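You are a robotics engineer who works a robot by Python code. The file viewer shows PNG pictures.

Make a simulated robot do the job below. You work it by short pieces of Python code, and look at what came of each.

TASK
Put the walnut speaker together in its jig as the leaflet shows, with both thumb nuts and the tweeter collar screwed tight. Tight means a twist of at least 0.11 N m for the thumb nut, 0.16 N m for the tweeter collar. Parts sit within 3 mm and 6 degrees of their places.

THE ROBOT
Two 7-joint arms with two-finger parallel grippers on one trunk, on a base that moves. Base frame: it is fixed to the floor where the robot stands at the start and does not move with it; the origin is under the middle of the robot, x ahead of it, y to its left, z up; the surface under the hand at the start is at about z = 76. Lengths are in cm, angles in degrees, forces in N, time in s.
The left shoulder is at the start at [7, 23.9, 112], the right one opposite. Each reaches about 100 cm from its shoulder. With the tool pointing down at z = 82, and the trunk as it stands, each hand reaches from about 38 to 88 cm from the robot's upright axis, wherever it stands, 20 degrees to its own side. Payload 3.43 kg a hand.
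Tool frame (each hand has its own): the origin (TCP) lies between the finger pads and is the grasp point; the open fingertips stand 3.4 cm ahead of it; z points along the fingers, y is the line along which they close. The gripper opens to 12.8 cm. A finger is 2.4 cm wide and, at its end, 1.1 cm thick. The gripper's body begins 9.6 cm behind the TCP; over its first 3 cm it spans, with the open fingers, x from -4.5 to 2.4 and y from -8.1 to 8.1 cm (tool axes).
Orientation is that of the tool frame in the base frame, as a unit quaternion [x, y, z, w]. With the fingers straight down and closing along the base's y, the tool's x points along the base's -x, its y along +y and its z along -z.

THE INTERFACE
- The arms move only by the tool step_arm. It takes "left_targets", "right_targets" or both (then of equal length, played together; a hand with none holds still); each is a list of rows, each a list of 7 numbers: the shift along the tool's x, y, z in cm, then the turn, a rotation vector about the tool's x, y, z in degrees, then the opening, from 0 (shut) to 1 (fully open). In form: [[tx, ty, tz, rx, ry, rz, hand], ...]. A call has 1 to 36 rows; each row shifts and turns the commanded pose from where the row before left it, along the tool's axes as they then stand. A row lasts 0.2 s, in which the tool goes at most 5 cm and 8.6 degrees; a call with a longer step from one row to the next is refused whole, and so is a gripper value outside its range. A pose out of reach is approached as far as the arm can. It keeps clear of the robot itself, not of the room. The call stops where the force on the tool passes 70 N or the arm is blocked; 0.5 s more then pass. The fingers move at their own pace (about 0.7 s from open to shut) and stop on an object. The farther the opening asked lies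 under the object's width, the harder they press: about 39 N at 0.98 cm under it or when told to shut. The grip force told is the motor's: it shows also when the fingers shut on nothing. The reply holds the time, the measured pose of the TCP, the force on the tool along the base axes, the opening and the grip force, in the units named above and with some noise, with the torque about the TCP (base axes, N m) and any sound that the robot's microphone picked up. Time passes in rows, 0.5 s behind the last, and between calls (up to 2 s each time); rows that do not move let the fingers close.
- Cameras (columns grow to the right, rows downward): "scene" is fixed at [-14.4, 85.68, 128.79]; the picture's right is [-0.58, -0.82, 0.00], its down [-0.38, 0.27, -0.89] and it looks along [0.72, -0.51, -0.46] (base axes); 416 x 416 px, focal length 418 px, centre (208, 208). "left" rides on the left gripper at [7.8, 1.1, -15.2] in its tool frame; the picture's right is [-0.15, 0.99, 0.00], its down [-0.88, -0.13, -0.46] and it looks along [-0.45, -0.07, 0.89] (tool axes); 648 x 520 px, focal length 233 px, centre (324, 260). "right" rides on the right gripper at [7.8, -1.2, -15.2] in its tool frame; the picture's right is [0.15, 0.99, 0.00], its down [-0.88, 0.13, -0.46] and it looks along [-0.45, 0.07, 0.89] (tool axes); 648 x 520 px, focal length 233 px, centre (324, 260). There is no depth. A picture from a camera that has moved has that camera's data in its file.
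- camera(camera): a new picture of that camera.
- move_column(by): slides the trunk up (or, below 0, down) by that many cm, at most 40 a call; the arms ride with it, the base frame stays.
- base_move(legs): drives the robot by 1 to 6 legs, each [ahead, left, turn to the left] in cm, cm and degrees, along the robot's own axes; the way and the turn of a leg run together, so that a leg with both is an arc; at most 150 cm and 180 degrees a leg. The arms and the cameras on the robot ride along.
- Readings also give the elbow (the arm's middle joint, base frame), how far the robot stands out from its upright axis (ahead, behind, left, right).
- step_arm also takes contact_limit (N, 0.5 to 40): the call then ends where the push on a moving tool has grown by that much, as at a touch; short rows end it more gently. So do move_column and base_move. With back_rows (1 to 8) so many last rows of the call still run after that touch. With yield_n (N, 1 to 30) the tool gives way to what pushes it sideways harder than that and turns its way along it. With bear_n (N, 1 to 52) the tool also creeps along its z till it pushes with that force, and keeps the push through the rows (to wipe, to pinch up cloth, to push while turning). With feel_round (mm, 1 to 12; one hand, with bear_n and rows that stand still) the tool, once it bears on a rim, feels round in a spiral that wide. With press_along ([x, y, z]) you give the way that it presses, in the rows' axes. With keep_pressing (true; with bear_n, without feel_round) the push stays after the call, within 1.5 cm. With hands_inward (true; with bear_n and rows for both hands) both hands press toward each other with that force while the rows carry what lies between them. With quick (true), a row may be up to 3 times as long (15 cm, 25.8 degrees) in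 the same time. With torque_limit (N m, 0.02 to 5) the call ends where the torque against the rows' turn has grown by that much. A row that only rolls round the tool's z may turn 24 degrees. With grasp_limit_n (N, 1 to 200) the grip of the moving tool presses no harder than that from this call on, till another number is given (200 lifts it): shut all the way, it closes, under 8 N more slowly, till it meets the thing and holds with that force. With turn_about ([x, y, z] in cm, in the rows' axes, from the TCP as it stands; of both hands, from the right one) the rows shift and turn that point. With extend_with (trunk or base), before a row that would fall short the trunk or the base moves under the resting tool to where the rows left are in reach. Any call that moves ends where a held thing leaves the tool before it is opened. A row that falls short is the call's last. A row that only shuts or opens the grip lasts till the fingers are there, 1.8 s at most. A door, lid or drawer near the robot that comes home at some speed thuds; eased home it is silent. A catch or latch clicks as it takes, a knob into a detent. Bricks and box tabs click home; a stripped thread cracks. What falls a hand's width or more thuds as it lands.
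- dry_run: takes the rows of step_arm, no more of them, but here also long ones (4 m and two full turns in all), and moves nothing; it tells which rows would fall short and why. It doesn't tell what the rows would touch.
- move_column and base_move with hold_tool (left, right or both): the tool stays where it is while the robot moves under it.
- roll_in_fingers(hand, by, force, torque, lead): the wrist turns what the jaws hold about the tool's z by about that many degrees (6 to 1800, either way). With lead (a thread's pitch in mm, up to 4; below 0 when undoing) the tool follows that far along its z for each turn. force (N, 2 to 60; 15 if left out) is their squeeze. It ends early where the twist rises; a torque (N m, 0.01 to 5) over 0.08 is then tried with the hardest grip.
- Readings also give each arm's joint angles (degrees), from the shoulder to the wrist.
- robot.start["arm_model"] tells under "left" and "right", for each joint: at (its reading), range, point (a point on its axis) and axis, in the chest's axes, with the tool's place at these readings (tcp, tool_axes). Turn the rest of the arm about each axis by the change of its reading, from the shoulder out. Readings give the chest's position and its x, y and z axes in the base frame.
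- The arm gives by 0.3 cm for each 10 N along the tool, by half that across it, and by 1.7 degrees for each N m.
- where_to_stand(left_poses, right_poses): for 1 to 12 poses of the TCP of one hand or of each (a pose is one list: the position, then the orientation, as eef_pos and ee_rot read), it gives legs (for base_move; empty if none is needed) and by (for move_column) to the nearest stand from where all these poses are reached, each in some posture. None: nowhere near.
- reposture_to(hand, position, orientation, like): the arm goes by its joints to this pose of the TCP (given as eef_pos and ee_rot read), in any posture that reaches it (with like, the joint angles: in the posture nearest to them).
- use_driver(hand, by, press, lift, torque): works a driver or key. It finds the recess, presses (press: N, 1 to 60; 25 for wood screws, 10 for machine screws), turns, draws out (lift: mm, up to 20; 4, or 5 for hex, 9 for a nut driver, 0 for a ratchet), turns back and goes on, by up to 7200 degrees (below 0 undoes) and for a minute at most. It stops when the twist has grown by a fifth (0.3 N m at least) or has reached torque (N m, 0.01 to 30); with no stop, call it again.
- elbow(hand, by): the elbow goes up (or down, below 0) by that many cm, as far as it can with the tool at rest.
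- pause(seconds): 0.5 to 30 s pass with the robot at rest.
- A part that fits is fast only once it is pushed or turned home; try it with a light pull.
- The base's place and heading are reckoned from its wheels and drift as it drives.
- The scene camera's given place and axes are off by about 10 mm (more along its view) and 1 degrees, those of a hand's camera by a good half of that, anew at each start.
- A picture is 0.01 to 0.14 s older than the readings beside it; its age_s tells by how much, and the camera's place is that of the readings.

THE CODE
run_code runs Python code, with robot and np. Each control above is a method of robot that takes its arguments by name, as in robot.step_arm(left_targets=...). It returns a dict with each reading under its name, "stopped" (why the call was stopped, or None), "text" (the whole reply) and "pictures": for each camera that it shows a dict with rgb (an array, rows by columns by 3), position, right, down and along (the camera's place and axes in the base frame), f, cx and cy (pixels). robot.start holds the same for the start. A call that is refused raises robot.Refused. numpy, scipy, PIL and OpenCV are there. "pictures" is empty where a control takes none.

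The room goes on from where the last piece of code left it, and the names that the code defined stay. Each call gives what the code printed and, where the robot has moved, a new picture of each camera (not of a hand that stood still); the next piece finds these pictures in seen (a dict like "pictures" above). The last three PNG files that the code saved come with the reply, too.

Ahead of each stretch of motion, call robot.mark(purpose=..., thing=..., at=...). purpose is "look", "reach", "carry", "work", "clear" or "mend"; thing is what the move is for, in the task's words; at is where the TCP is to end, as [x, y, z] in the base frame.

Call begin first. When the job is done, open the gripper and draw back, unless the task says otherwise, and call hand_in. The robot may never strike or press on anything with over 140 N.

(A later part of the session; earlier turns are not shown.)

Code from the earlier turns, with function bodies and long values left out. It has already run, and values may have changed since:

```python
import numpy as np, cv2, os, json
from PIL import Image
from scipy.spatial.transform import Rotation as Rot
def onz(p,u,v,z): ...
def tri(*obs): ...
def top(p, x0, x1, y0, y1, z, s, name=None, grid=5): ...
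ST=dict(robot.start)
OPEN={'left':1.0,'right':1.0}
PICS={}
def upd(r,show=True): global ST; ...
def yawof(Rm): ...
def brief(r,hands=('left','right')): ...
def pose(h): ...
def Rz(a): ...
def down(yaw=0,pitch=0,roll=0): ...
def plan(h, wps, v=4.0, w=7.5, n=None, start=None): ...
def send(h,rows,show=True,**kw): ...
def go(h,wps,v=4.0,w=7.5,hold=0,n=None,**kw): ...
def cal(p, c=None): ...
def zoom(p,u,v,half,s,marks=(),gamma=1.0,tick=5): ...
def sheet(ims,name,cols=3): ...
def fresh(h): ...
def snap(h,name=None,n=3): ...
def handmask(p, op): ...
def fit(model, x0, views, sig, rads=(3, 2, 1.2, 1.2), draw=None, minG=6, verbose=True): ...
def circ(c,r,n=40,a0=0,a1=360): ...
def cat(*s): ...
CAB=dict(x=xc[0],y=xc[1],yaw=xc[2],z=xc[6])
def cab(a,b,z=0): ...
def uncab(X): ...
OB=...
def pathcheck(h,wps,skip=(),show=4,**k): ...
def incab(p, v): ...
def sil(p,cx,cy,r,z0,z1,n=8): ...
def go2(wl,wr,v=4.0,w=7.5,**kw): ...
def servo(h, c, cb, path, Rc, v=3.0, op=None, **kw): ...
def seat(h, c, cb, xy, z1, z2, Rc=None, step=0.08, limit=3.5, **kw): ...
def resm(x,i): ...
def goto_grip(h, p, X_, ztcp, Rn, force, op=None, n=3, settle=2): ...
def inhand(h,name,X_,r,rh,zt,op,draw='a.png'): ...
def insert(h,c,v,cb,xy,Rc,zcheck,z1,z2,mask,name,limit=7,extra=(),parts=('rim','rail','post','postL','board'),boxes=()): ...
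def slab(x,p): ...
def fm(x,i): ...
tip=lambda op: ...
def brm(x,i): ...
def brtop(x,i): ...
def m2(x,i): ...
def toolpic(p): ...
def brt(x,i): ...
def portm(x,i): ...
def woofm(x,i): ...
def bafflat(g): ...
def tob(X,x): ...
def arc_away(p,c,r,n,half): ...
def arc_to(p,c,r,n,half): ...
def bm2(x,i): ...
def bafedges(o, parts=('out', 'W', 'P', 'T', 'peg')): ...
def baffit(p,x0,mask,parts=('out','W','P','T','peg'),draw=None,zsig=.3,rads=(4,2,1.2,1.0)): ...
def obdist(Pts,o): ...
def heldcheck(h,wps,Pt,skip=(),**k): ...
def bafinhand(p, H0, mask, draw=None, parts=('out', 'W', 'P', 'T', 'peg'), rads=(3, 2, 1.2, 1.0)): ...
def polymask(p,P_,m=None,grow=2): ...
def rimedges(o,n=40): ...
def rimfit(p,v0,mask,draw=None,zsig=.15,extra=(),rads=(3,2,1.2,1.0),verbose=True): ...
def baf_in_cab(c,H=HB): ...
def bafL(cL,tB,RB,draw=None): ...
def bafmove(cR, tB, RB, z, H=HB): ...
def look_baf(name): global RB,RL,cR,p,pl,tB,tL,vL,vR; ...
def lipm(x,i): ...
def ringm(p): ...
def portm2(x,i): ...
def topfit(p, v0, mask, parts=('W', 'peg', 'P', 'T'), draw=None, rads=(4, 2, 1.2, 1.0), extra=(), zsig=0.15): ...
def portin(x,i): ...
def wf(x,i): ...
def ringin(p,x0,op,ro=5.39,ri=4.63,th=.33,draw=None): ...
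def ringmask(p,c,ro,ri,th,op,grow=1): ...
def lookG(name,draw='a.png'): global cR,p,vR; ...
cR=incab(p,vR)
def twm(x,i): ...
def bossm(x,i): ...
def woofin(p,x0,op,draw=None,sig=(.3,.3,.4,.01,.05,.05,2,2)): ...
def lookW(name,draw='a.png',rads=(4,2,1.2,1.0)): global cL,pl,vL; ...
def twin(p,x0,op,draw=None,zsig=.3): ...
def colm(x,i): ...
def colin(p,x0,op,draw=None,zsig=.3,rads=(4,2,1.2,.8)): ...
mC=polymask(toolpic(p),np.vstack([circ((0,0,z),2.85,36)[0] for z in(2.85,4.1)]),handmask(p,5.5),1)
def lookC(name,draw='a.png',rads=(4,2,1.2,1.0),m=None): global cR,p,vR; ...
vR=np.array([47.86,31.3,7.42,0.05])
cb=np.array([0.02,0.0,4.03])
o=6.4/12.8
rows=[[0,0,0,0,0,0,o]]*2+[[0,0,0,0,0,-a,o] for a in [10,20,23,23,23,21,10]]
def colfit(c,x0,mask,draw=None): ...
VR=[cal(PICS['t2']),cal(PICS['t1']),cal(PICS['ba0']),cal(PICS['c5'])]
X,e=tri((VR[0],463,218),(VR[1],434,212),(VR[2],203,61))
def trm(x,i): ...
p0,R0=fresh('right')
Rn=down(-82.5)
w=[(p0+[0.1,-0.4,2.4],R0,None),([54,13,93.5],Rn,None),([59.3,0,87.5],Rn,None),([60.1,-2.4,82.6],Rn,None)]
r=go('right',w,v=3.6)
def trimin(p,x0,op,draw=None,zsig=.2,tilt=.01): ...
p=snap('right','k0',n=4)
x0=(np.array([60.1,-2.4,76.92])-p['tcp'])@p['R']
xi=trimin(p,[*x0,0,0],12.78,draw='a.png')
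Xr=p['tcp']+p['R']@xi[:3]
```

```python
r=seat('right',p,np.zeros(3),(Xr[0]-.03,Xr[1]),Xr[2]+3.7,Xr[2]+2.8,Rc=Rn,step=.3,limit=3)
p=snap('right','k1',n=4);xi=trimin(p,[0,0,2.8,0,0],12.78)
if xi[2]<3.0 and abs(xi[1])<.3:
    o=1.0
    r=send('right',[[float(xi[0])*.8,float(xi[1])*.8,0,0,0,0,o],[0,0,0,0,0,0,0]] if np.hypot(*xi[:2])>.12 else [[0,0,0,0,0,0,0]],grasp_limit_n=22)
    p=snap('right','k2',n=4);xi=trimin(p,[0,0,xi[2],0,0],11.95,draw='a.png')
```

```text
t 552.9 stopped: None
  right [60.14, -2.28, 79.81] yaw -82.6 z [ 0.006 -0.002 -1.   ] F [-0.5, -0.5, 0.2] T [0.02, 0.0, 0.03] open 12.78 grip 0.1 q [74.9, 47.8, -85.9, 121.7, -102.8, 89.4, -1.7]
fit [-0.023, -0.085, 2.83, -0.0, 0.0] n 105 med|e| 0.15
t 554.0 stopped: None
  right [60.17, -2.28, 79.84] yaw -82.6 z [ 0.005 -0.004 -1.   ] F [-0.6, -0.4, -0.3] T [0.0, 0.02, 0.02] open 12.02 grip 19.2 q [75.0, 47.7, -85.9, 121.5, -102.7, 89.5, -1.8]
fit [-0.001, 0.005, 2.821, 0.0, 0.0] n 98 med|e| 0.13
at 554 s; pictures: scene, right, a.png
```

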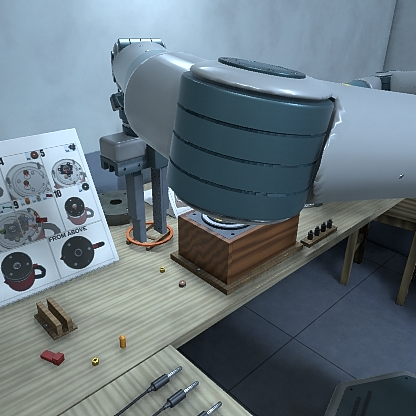

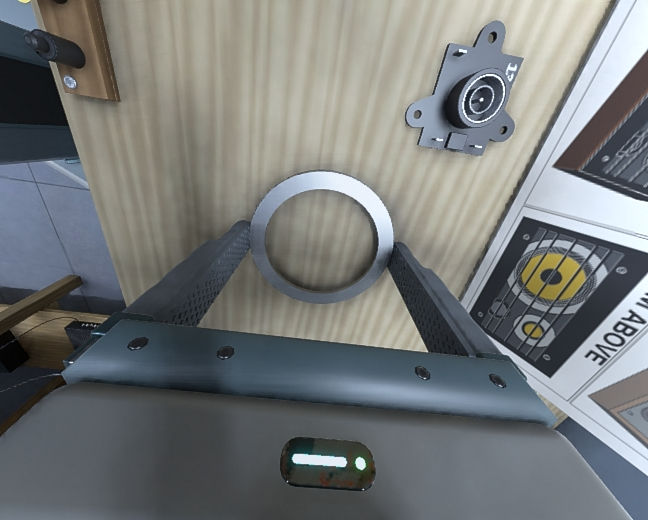

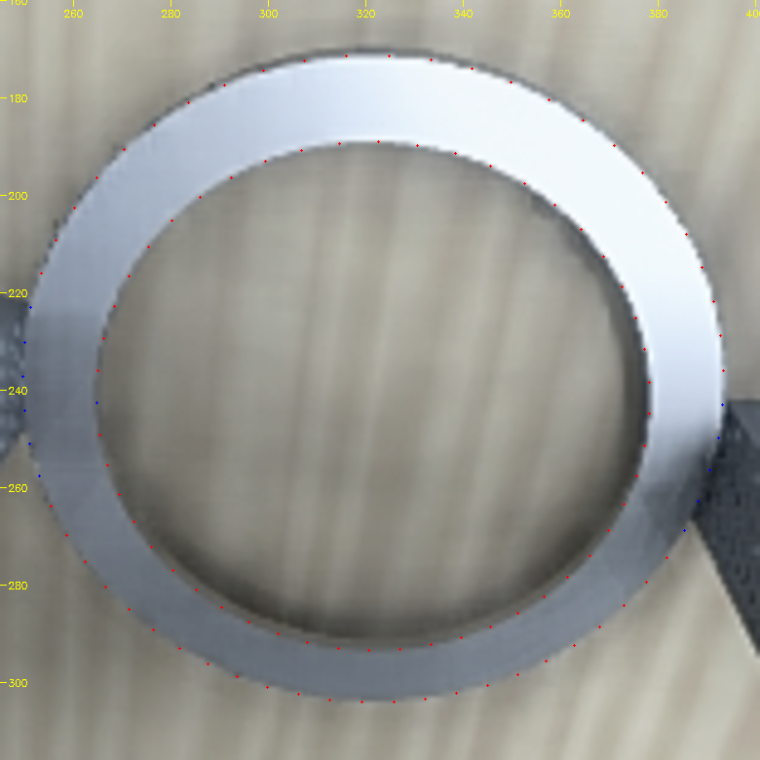

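```python
robot.mark(purpose='carry',thing='trim ring',at=cab(0,4,90.7).round(1).tolist())
p0,R0=pose('right');Rn=down(-82.55)
w=[(p0+[-0.2,0.3,3],R0,None),([57,3,90.5],Rn,None),([52,15,94.8],Rn,None),(cab(0.4,-2,94.8),Rn,None),(cab(0.1,4,92.8),Rn,None)]
Pt=circ((0,0,3.8),6.05,24)[0];heldcheck('right',w,Pt,v=3.6);pathcheck('right',w,v=3.6,show=2)
r=go('right',w,v=3.6)
p=snap('right','k3',n=4);xi=trimin(p,[0,0,2.82,0,0],11.95,zsig=.05,tilt=2)
mK=ringmask(p,[0,0,2.82],6.04,4.75,.35,11.95)|ringmask(p,[0,0,2.82],6.04,5.7,.98,11.95)
def lookK(name,draw='a.png',rads=(4,2,1.2,1.0),m=None):
    global p,vR,cR
    p=snap('right',name,n=4);q=incab(p,vR)
    ex=[circ((-3.59,-5.4,87.15),1.27,16),circ((0,4,87.58),3.804,40),circ((2.2,-5.6,88.2),1.59,16)]
    vR=topfit(p,vR,mK if m is None else m,parts=('peg',),extra=ex,draw=draw,rads=rads);cR=incab(p,vR);print((cR['tcp']+cR['R']@cb).round(3),cR['R'][:,2].round(4),yawof(cR['R']))
cb=np.array([0,0.005,3.78]);vR=np.array([47.87,31.13,7.42,0.0]);lookK('k3')
```

```text
[('cF', (2.2, 14)), ('cL', (2.2, 14)), ('cN', (2.3, 14)), ('cR', (4.2, 10)), ('ctrl', (4.7, 0))]
15 rows; ik 0 [103.  -6. -99.  84. -76.  81.  13.] every row is in reach
    ((4.6, 'fing', 'cR'), 9, [50.0, 21.0, 95.0])
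    ((4.8, 'fing', 'cR'), 8, [51.0, 18.0, 95.0])
t 558.2 stopped: None
  right [47.13, 35.23, 92.69] yaw -82.6 z [ 0.003  0.003 -1.   ] F [0.4, -0.4, -1.1] T [0.03, -0.01, 0.01] open 12.02 grip 19.0 q [89.8, -5.8, -83.8, 85.5, -91.0, 96.0, 16.0]
fit [0.002, 0.002, 2.799, 0.054, 0.36] n 94 med|e| 0.10
fit [47.82, 31.223, 7.344, 0.093] n 175 med|e| 0.20
[-7.5000e-02  3.8640e+00  8.8962e+01] [ 0.0016  0.0029 -1.    ] -90.06066565641217
at 558 s; pictures: scene, right, a.png
```

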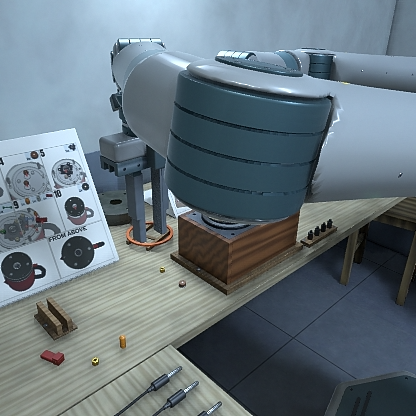

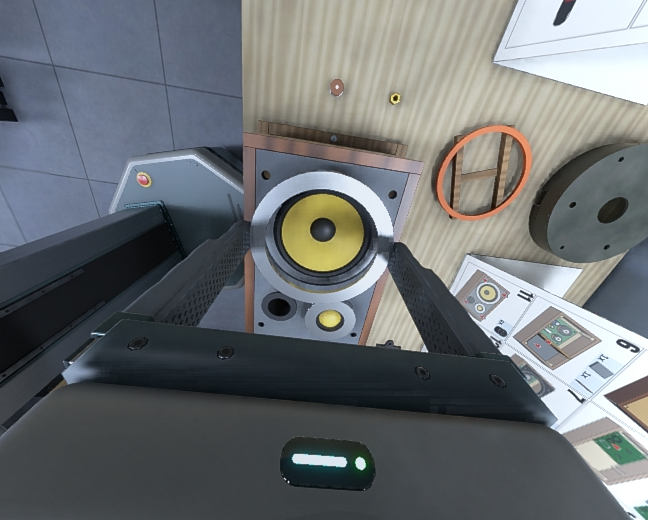

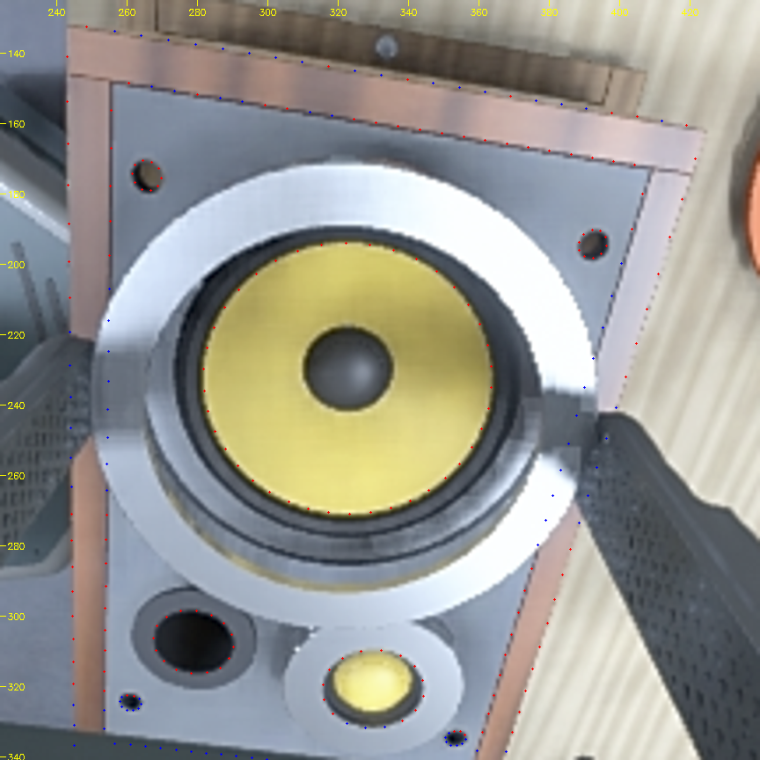

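```python
Rc=cR['R'];now=cR['tcp']+Rc@cb;xy=now[:2]+(np.array([0,4.0])-now[:2])*.8
servo('right',cR,cb,[(*xy,87.9)],Rc,v=0.8)
lookK('k4',rads=(3,1.5,1.0));now=cR['tcp']+cR['R']@cb;xy=now[:2]+(np.array([0,4.0])-now[:2])*.8
r=seat('right',cR,cb,xy,87.75,86.5,Rc=cR['R'],step=.08,limit=7)
lookK('k5',rads=(3,1.5,1.0));xi=trimin(p,[0,0,2.82,0,0],11.95,zsig=.2,tilt=3)
```

```text
t 559.1 stopped: None
  right [47.26, 35.3, 91.7] yaw -82.6 z [ 0.001  0.002 -1.   ] F [-0.3, 0.6, 1.3] T [0.02, 0.01, -0.02] open 12.02 grip 19.2 q [89.1, -5.8, -84.4, 85.4, -91.7, 95.3, 15.8]
fit [47.761, 31.253, 7.33, -0.022] n 183 med|e| 0.22
[1.7000e-02 4.0030e+00 8.8052e+01] [-0.0012  0.0031 -1.    ] -89.97951551823411
t 562.6 stopped: stopped in row 15 (right hand): the force on the tool changed by as much as was asked; the commanded pose now lies on the row's line, as far along as the tool got
  right [47.29, 35.27, 90.84] yaw -82.6 z [ 0.006  0.    -1.   ] F [-0.6, -0.8, 0.7] T [0.02, -0.12, -0.03] open 12.02 grip 19.3 q [88.4, -5.9, -85.2, 85.4, -92.4, 94.8, 15.8]
['heard: snap']
fit [47.841, 31.252, 7.295, -0.048] n 175 med|e| 0.20
[9.0000e-03 4.0410e+00 8.7059e+01] [ 0.0035  0.0025 -1.    ] -90.01299491510193
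fit [0.013, 0.003, 2.759, 0.063, 0.577] n 90 med|e| 0.11
at 563 s; pictures: scene, right, a.png
```

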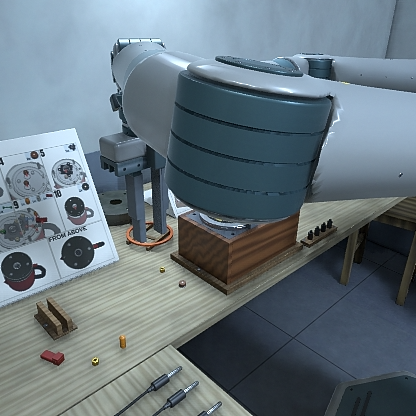

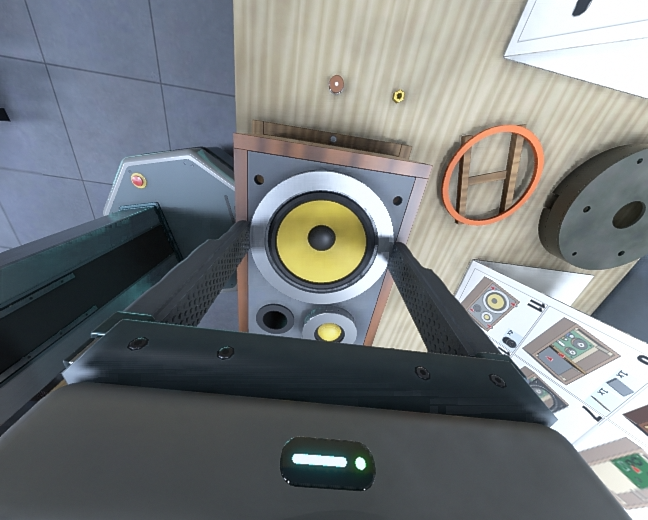

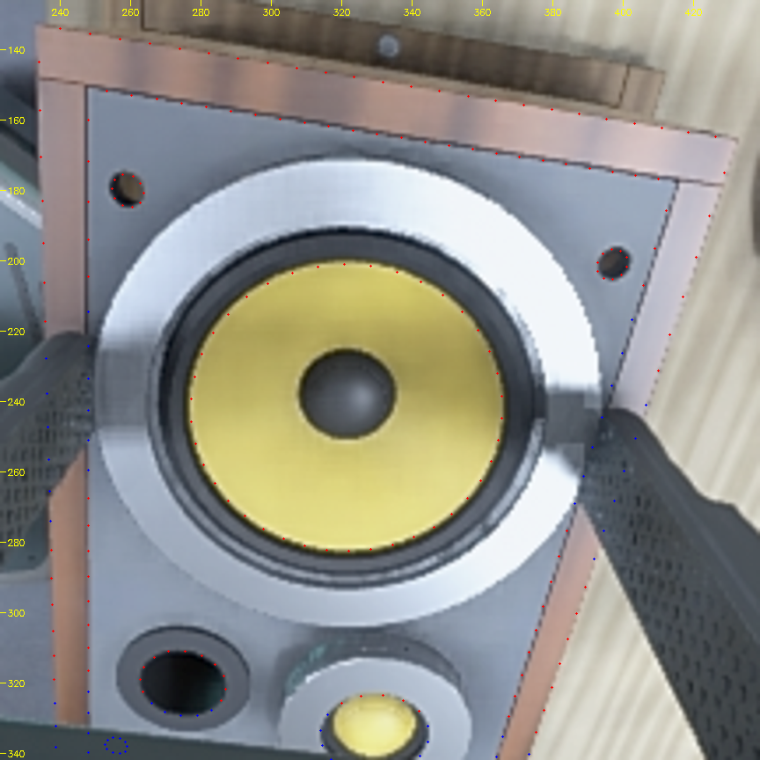

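```python
sheet([cv2.resize(zoom(cal(PICS['k2']),55,45,45,8,tick=10,gamma=.6),(720,720)),cv2.resize(zoom(cal(PICS['k0']),105,45,45,8,tick=10,gamma=.6),(720,720)),cv2.resize(zoom(cal(PICS['po7']),445,230,50,8,tick=10,gamma=.6),(720,720)),cv2.resize(zoom(cal(PICS['w9']),525,240,40,9,tick=10,gamma=.6),(720,720))],'a.png',2)
pc=cal(PICS['c0']);top(pc,74,106,-56,-28,77.3,36,'b.png',grid=2)
pg=cal(PICS['g0']);top(pg,74,106,-56,-28,77.3,36,'c.png',grid=2)
```

```text
at 563 s; pictures: a.png, b.png, c.png
```

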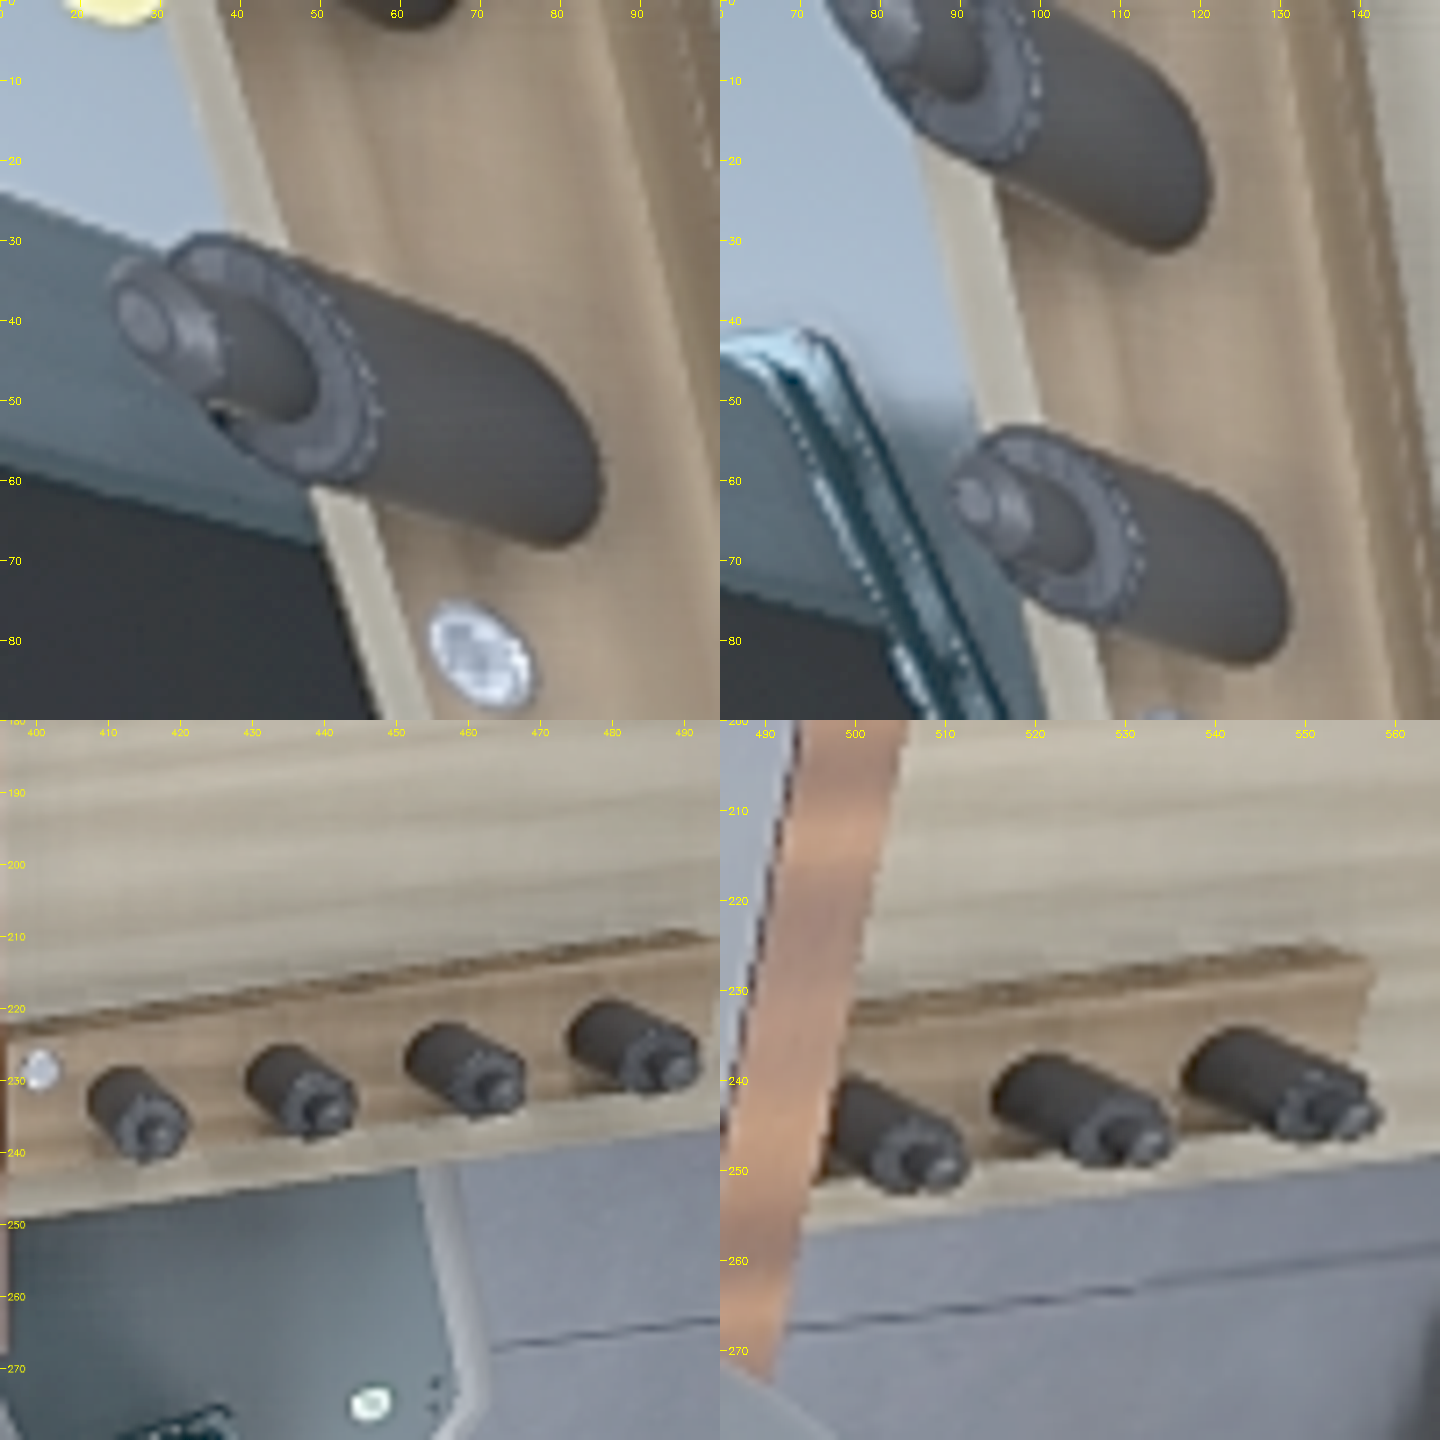

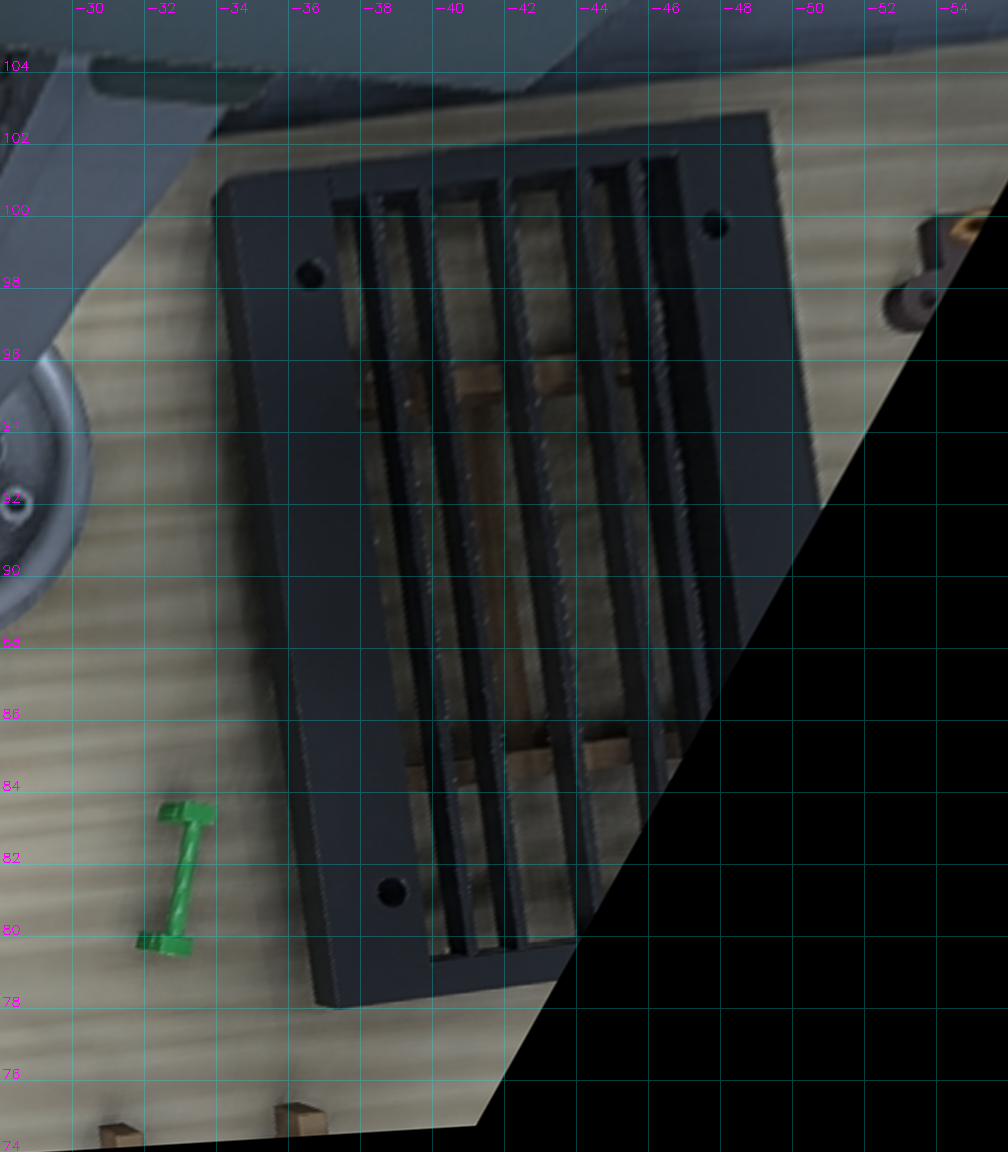

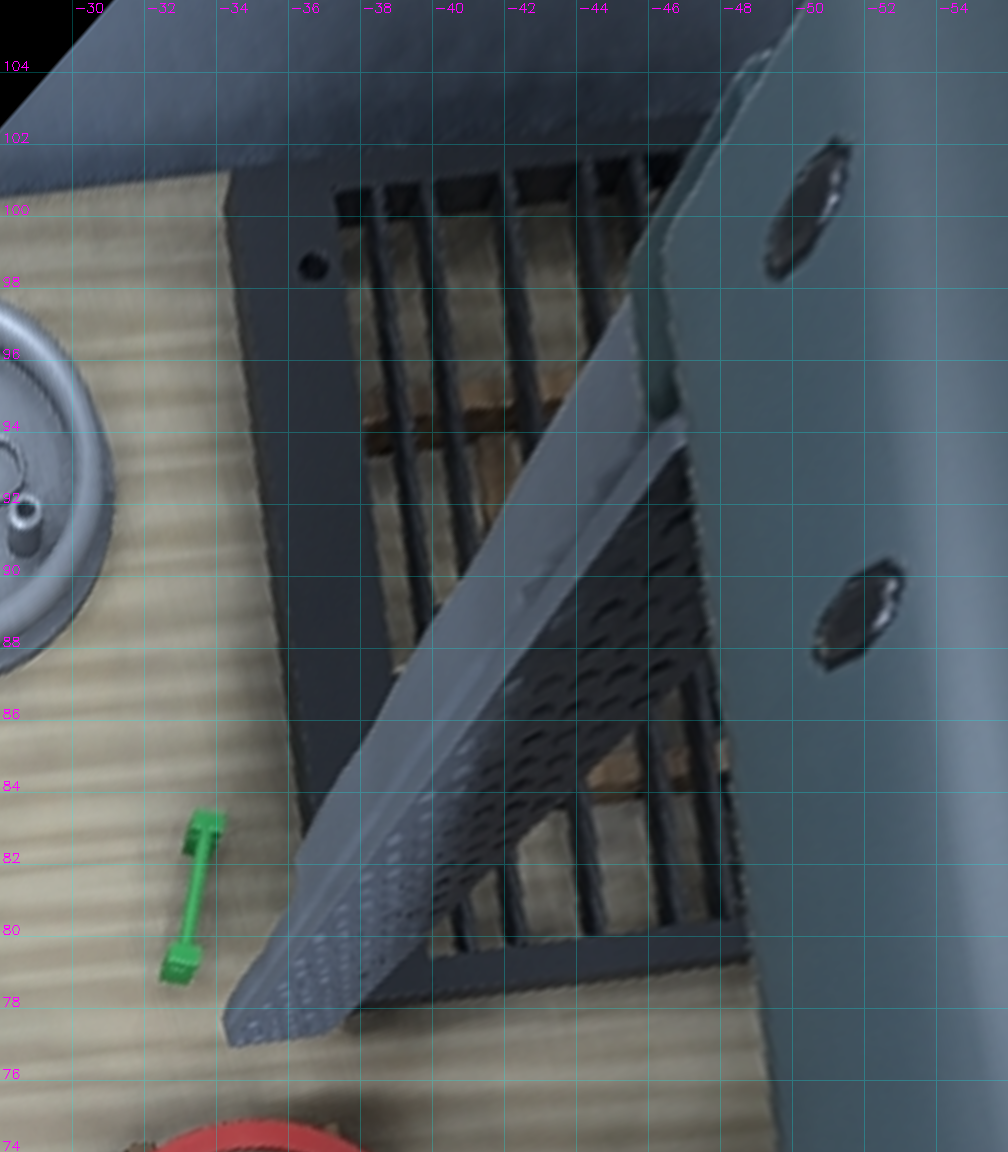

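```python
VP=[cal(PICS['k2']),cal(PICS['k0']),incab(cal(PICS['po7']),[47.659-CAB['x'],31.19-CAB['y'],0,-0.095]),cal(PICS['t1'])]
print(tri((VP[0],27.8,39.5),(VP[1],91.7,62),(VP[2],488,228)))
print(tri((VP[0],44,45),(VP[1],103,65.7),(VP[2],486,227)))
print(tri((VP[0],70.3,81.8),(VP[1],115.5,95),(VP[3],284.5,92)))
def pegm(p_,a,b,zb,zs,zt,r,rp):
    return cat(circ((a,b,zs),r,20),arc_to(p_,(a,b,zb),r,10,70),sil(p_,a,b,r,zb+.1,zs-.1,6),arc_to(p_,(a,b,zs),rp,6,60),sil(p_,a,b,rp,zs+.1,zt-.3,3))
X0=tri((VP[0],44,45),(VP[1],103,65.7),(VP[2],486,227))[0]
def pm(x,i):
    a,b=x[:2]
    if i>=1: a,b=a+x[5+2*i],b+x[6+2*i]
    return pegm(VP[i],a,b,*x[2:7])
x0=[X0[0],X0[1],X0[2]-1.7,X0[2],X0[2]+.8,.6,.3,0,0,0,0]
for i,uv in enumerate([(44,45),(103,65.7),(486,227)]):
    Q=onz(VP[i],*uv,X0[2])
    if i==0: x0[:2]=Q[:2]
    else: x0[5+2*i:7+2*i]=Q[:2]-x0[:2]
xpg=fit(pm,x0,[(p_,None) for p_ in VP[:3]],[.5,.5,.5,.3,.001,.1,.1]+[.2]*4,draw='a.png',minG=3,rads=(3,2,1.2,1))
q=VP[2];PG=[onz(q,*uv,xpg[3]) for uv in[(415.3,236.3),(438.7,233),(462.3,230),(486,227)]];print(np.round(PG,2),[uncab(a).round(2) for a in PG])
```

```text
(array([42.81,  5.72, 79.24]), [array([4. , 2.9]), array([ 0.3, -2.8]), array([1. , 1.1])])
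(array([42.87,  5.68, 78.62]), [array([2.2, 2.9]), array([-1.4, -2.5]), array([0.1, 0. ])])
(array([42.38,  4.17, 77.06]), [array([0.1, 2.7]), array([ 0.1, -2.3]), array([-0.,  0.])])
fit [42.838, 5.772, 77.029, 78.692, 79.42, 0.633, 0.305, 0.086, -0.218, -0.018, -0.156] n 147 med|e| 0.11
[[41.85 14.16 78.69]
 [42.23 11.35 78.69]
 [42.56  8.54 78.69]
 [42.9   5.75 78.69]] [array([ -8.12, -16.17,  78.69]), array([ -8.1 , -19.01,  78.69]), array([ -8.14, -21.84,  78.69]), array([ -8.17, -24.65,  78.69])]
at 563 s; pictures: a.png
```

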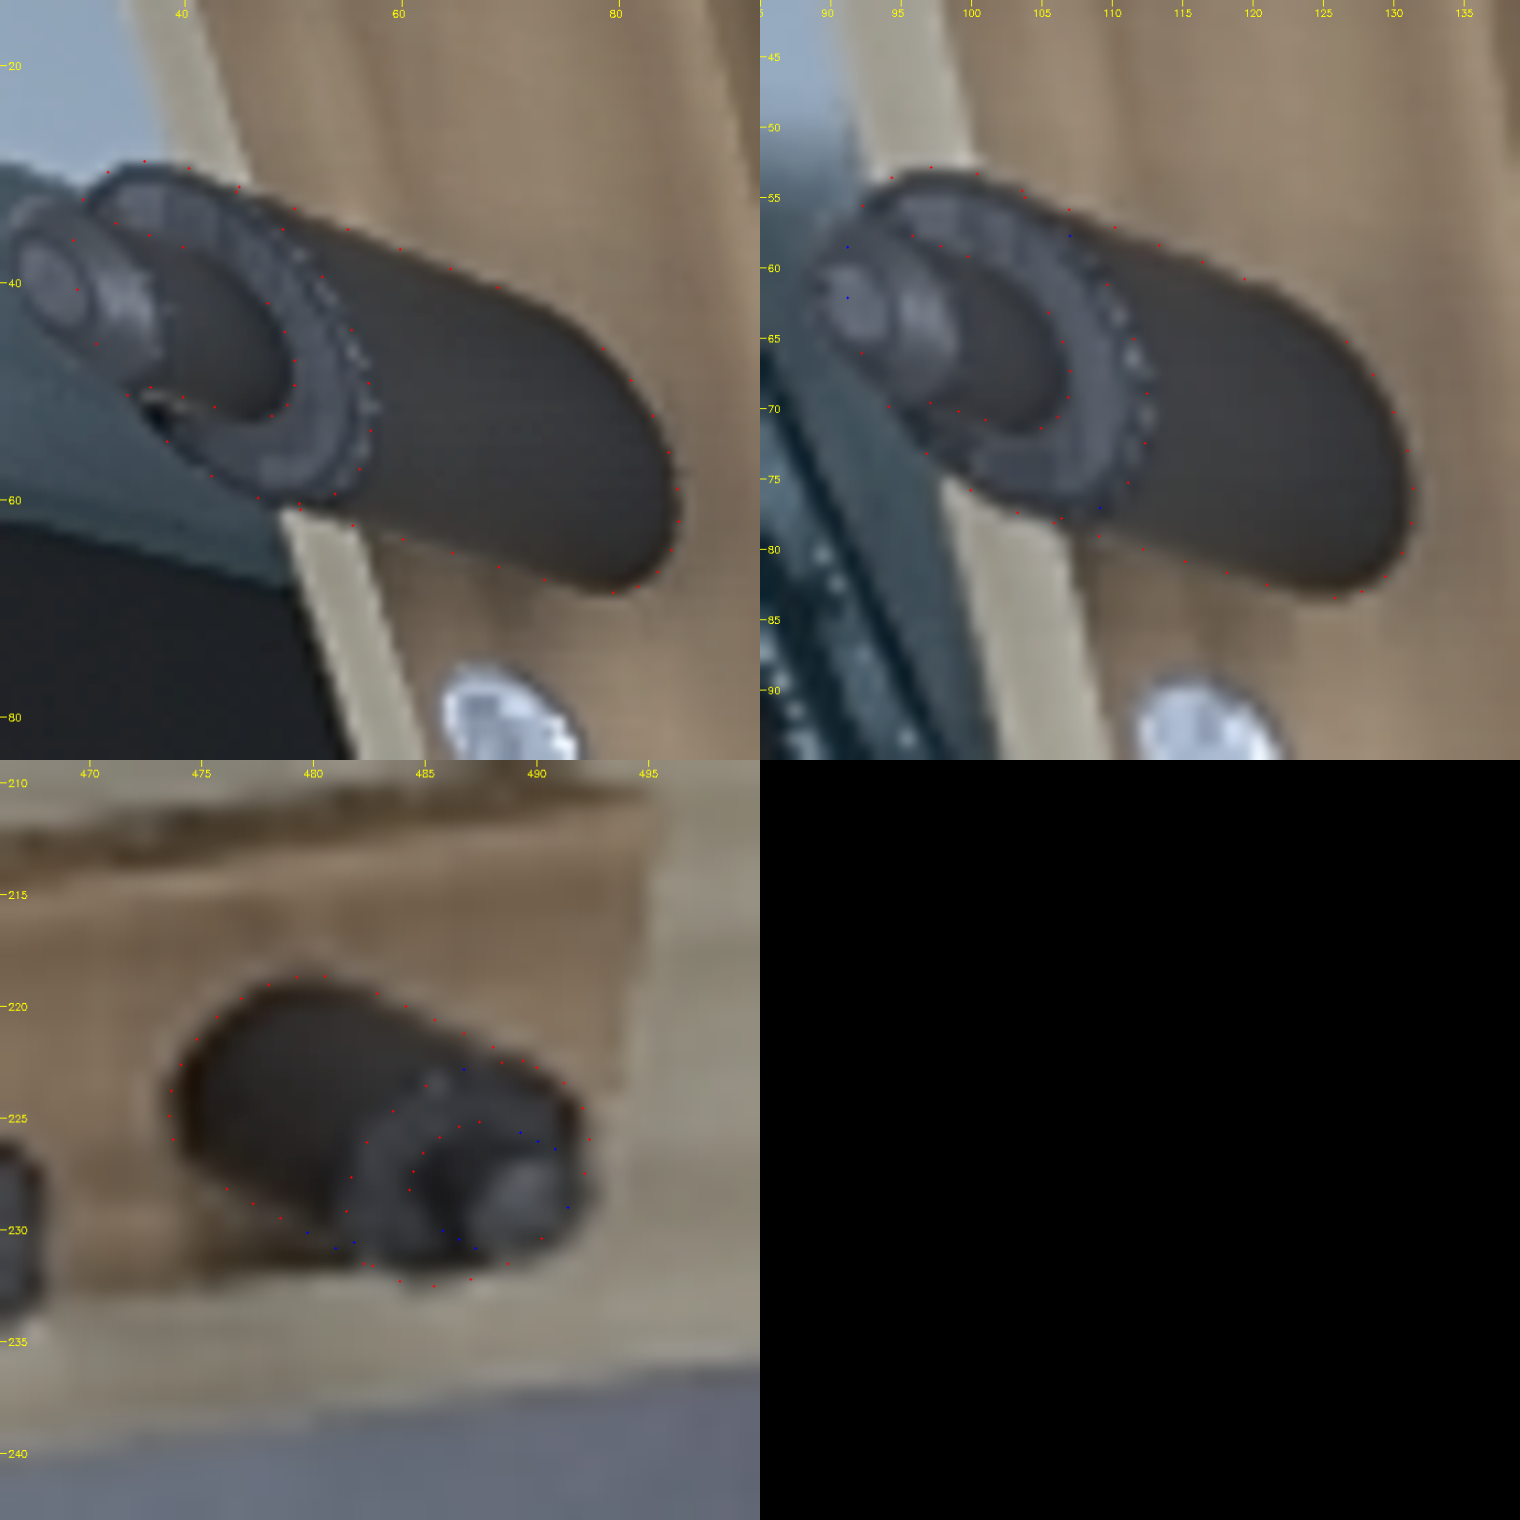

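```python
robot.mark(purpose='clear',thing='trim ring',at=[50.0,26.0,96.0])
p0,R0=fresh('right');OPEN['right']=12.7/12.8
rw,_,_=plan('right',[(p0+[0,-0.1,2.4],R0,None),([50,26,96],down(-90),11.0)],v=2.6)
r=send('right',[[0,0,0,0,0,0,12.7/12.8]]*2+rw)
p=snap('right','k6',n=4);vR=np.array([47.87,31.2,7.42,0.0]);lookK('k6',m=handmask(p,ST['right_opening']))
x=fit(lambda x,i:cat(circ(x,6.02,60),circ(x,4.765,50)),[0,4,87.95],[(cR,handmask(p,11.5))],[.2,.2,.4],rads=(3,1.5,1))
OB['top']=(cab(0,0,87.4),Rz(7.45),np.array([6.1,10.1,.9]))
OB['grille']=(np.array([90,-42.8,76.9]),Rz(7.6),np.array([11.5,7.5,.9]))
wr=[([66,-6,95],down(-120),6),([82,-33,91],down(-160),2),([89.8,-42.6,85.5],down(-172.4),1.2)]
pathcheck('right',wr)
fresh('left');P1=cab(-8.13,-16.17,78.65)
wl=[([42,38,97],down(225),None),(cab(-8.1,-11,95),down(268),None),(P1+[0,0,11.5],down(277.45),2.2),(P1+[0,0,5.4],down(277.45),2.2)]
pathcheck('left',wl)
```

```text
t 565.6 stopped: None
  right [49.91, 26.11, 96.03] yaw -89.7 z [-0.003 -0.    -1.   ] F [-0.1, -1.4, -0.3] T [0.04, -0.04, 0.02] open 11.01 grip 0.0 q [91.7, 6.6, -81.0, 99.7, -86.8, 98.6, 25.4]
fit [47.726, 31.298, 7.363, -0.002] n 281 med|e| 0.23
[ 1.544 -5.526 92.252] [-0.0047  0.0018 -1.    ] -97.19568799058855
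fit [0.015, 3.968, 88.045] n 110 med|e| 0.20
22 rows; ik 0 [ 88.  61. -94.  47. -87.  86.   1.] every row is in reach
    ((4.3, 'cam', 'wall'), 21, [90.0, -43.0, 86.0])
    ((4.3, 'fing', 'top'), 1, [52.0, 22.0, 96.0])
    ((4.3, 'fing', 'top'), 2, [53.0, 19.0, 96.0])
    ((4.4, 'fing', 'top'), 0, [51.0, 25.0, 96.0])
16 rows; ik 0 [ 137.  -18. -147.  127.  -52.   13.  162.] every row is in reach
    ((3.1, 'fing', 'top'), 11, [41.0, 18.0, 95.0])
    ((3.3, 'fing', 'cN'), 12, [42.0, 15.0, 92.0])
    ((3.5, 'fing', 'cN'), 13, [42.0, 14.0, 88.0])
    ((3.5, 'fing', 'cN'), 14, [42.0, 14.0, 86.0])
at 566 s; pictures: scene, right, a.png
```

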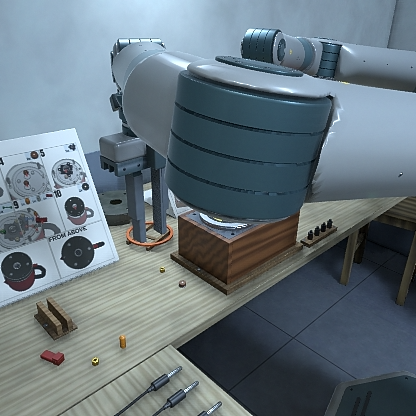

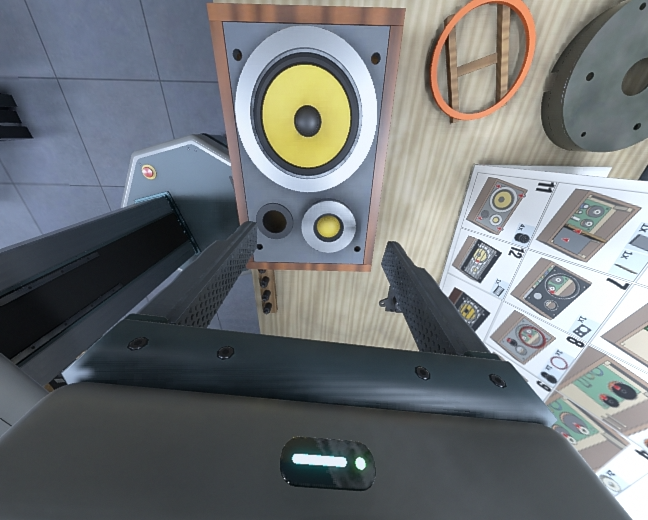

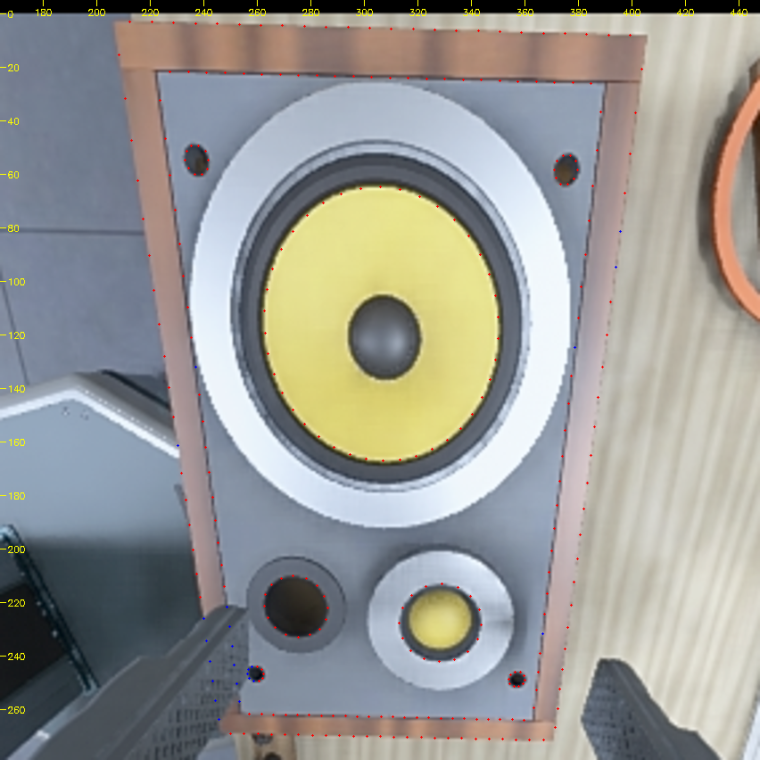

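```python
robot.mark(purpose='reach',thing='grille peg',at=(P1+[0,0,2.4]).round(1).tolist())
fresh('right');fresh('left')
r=go2(wl,wr)
pl=snap('left','p1a',n=4);p=snap('right','gr0',n=4)
Image.fromarray(zoom(pl,324,240,50,10,tick=10,gamma=.6)).save('a.png')
Image.fromarray(zoom(p,324,205,135,4,tick=20,gamma=.6)).save('b.png')
```

```text
t 571.5 stopped: None
  left [42.12, 14.1, 84.08] yaw -82.5 z [-0.001 -0.002 -1.   ] F [-0.2, -0.1, 0.4] T [-0.04, -0.01, -0.01] open 2.23 grip 0.0 q [135.4, -13.7, -144.5, 128.0, -64.2, 17.3, 173.4]
  right [90.14, -42.39, 85.64] yaw -172.5 z [ 0.004 -0.002 -1.   ] F [0.5, -0.1, -0.2] T [-0.03, 0.0, 0.01] open 1.26 grip 0.0 q [82.6, 61.5, -79.7, 49.7, -95.3, 90.3, 2.4]
at 572 s; pictures: scene, right, left, a.png, b.png
```

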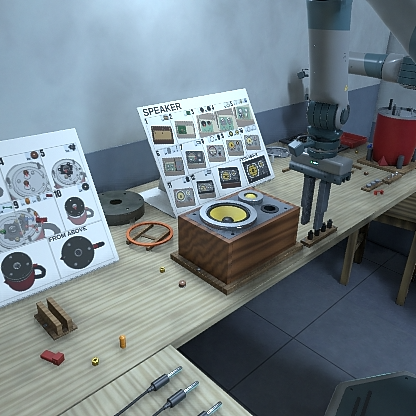

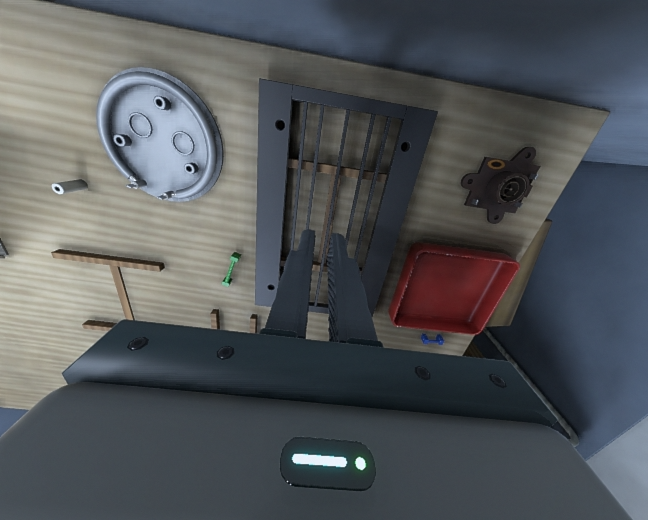

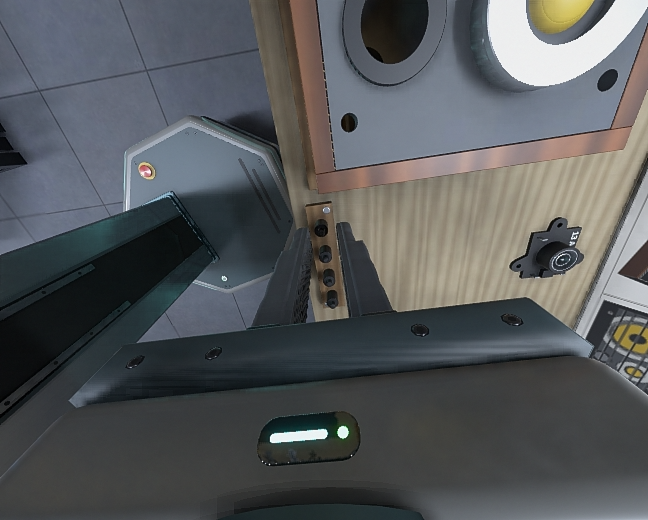

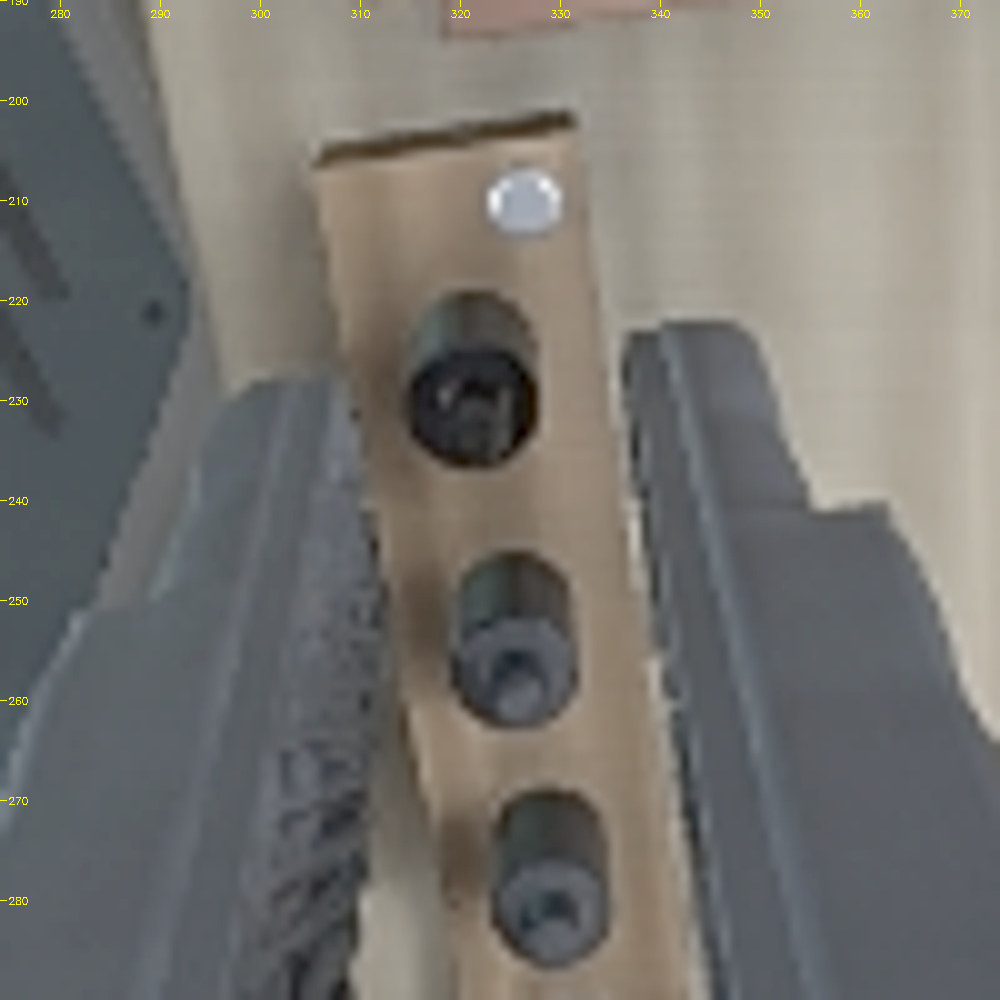

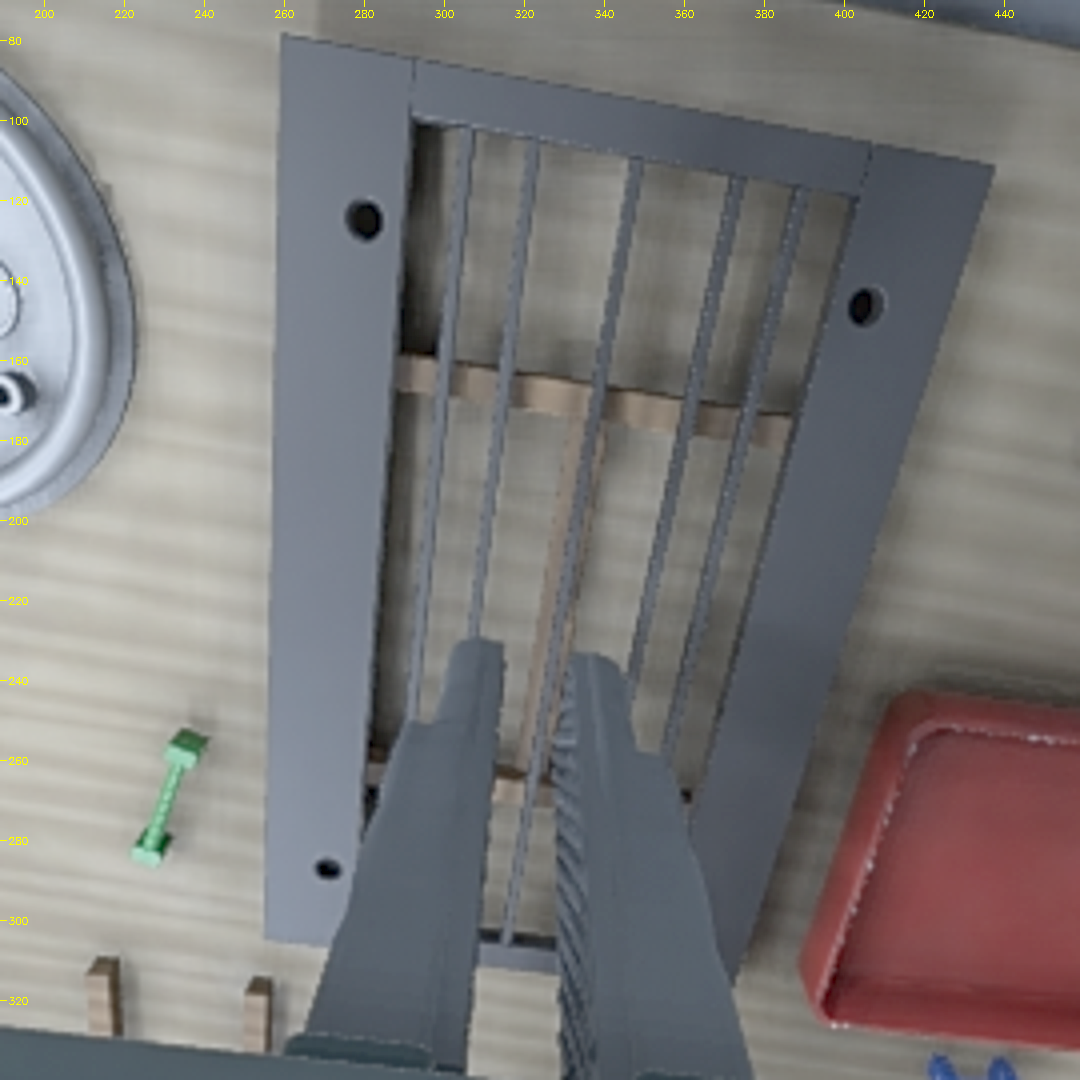

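```python
def pegin(p,x0,op,draw=None,zsig=.08,rads=(3,1.5,1.0,.8),others=()):
    # peg's shoulder centre in the tool frame (z down); barrel 1.62 long
    tp=toolpic(p);o=tp['position']
    def one(c):
        q={'position':o-c};S_=cat(circ((0,0,0),.62,24),arc_to(q,(0,0,1.62),.62,12,75));return S_[0]+c,S_[1]
    def m(x,i): return cat(one(x[:3]),*[one(x[:3]+np.array(d_)) for d_ in others])
    return fit(m,x0,[(tp,handmask(p,op))],[.4,.4,zsig],minG=4,rads=rads,draw=draw)
X0=onz(pl,321.2,230.5,78.65);x0=(X0-pl['tcp'])@pl['R'];print(X0,x0)
xi=pegin(pl,x0,2.2,draw='a.png',zsig=.2,others=[(-2.8,0,0),(-5.6,0,0)]);X1=pl['tcp']+pl['R']@xi;print(X1,pl['tcp'],ST['left_elbow'],ST['chest position'])
Rp=down(277.45);Tg=X1+[0,0,2.4]-Rp@np.array([-.35,0,0])
H1=cab(5.59,8.5,94.3);Rh=down(226.3)
w=[(Tg,Rp,2.0),(Tg+[0,0,3],Rp,None),(Tg+[0.5,0.5,13.5],down(268),None),(cab(0,0,96),down(240),None),(H1,Rh,None)]
rows,_,_=plan('left',w,v=3.5);print(len(rows),robot.dry_run(left_targets=rows)['text'])
```

```text
[41.7064736  14.17138651 78.65      ] [ 0.08583593 -0.22242294  5.29361741]
fit [0.085, -0.216, 5.245] n 106 med|e| 0.12
[41.71310312 14.17169275 78.69819888] [41.95220002 14.12079516 83.9430411 ] [35.51, 24.9, 139.61] [5.7, -0.69, 111.99]
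16 left hand would fall short: row 2 (row 2: joint 3, 7 at its end (1 is at the shoulder); short by 1.3 cm and 1.0 degrees; another posture of the arm reaches the last pose; with extend_with the robot looks for a place from which the rows are in reach)
at 572 s; pictures: scene, a.png
```

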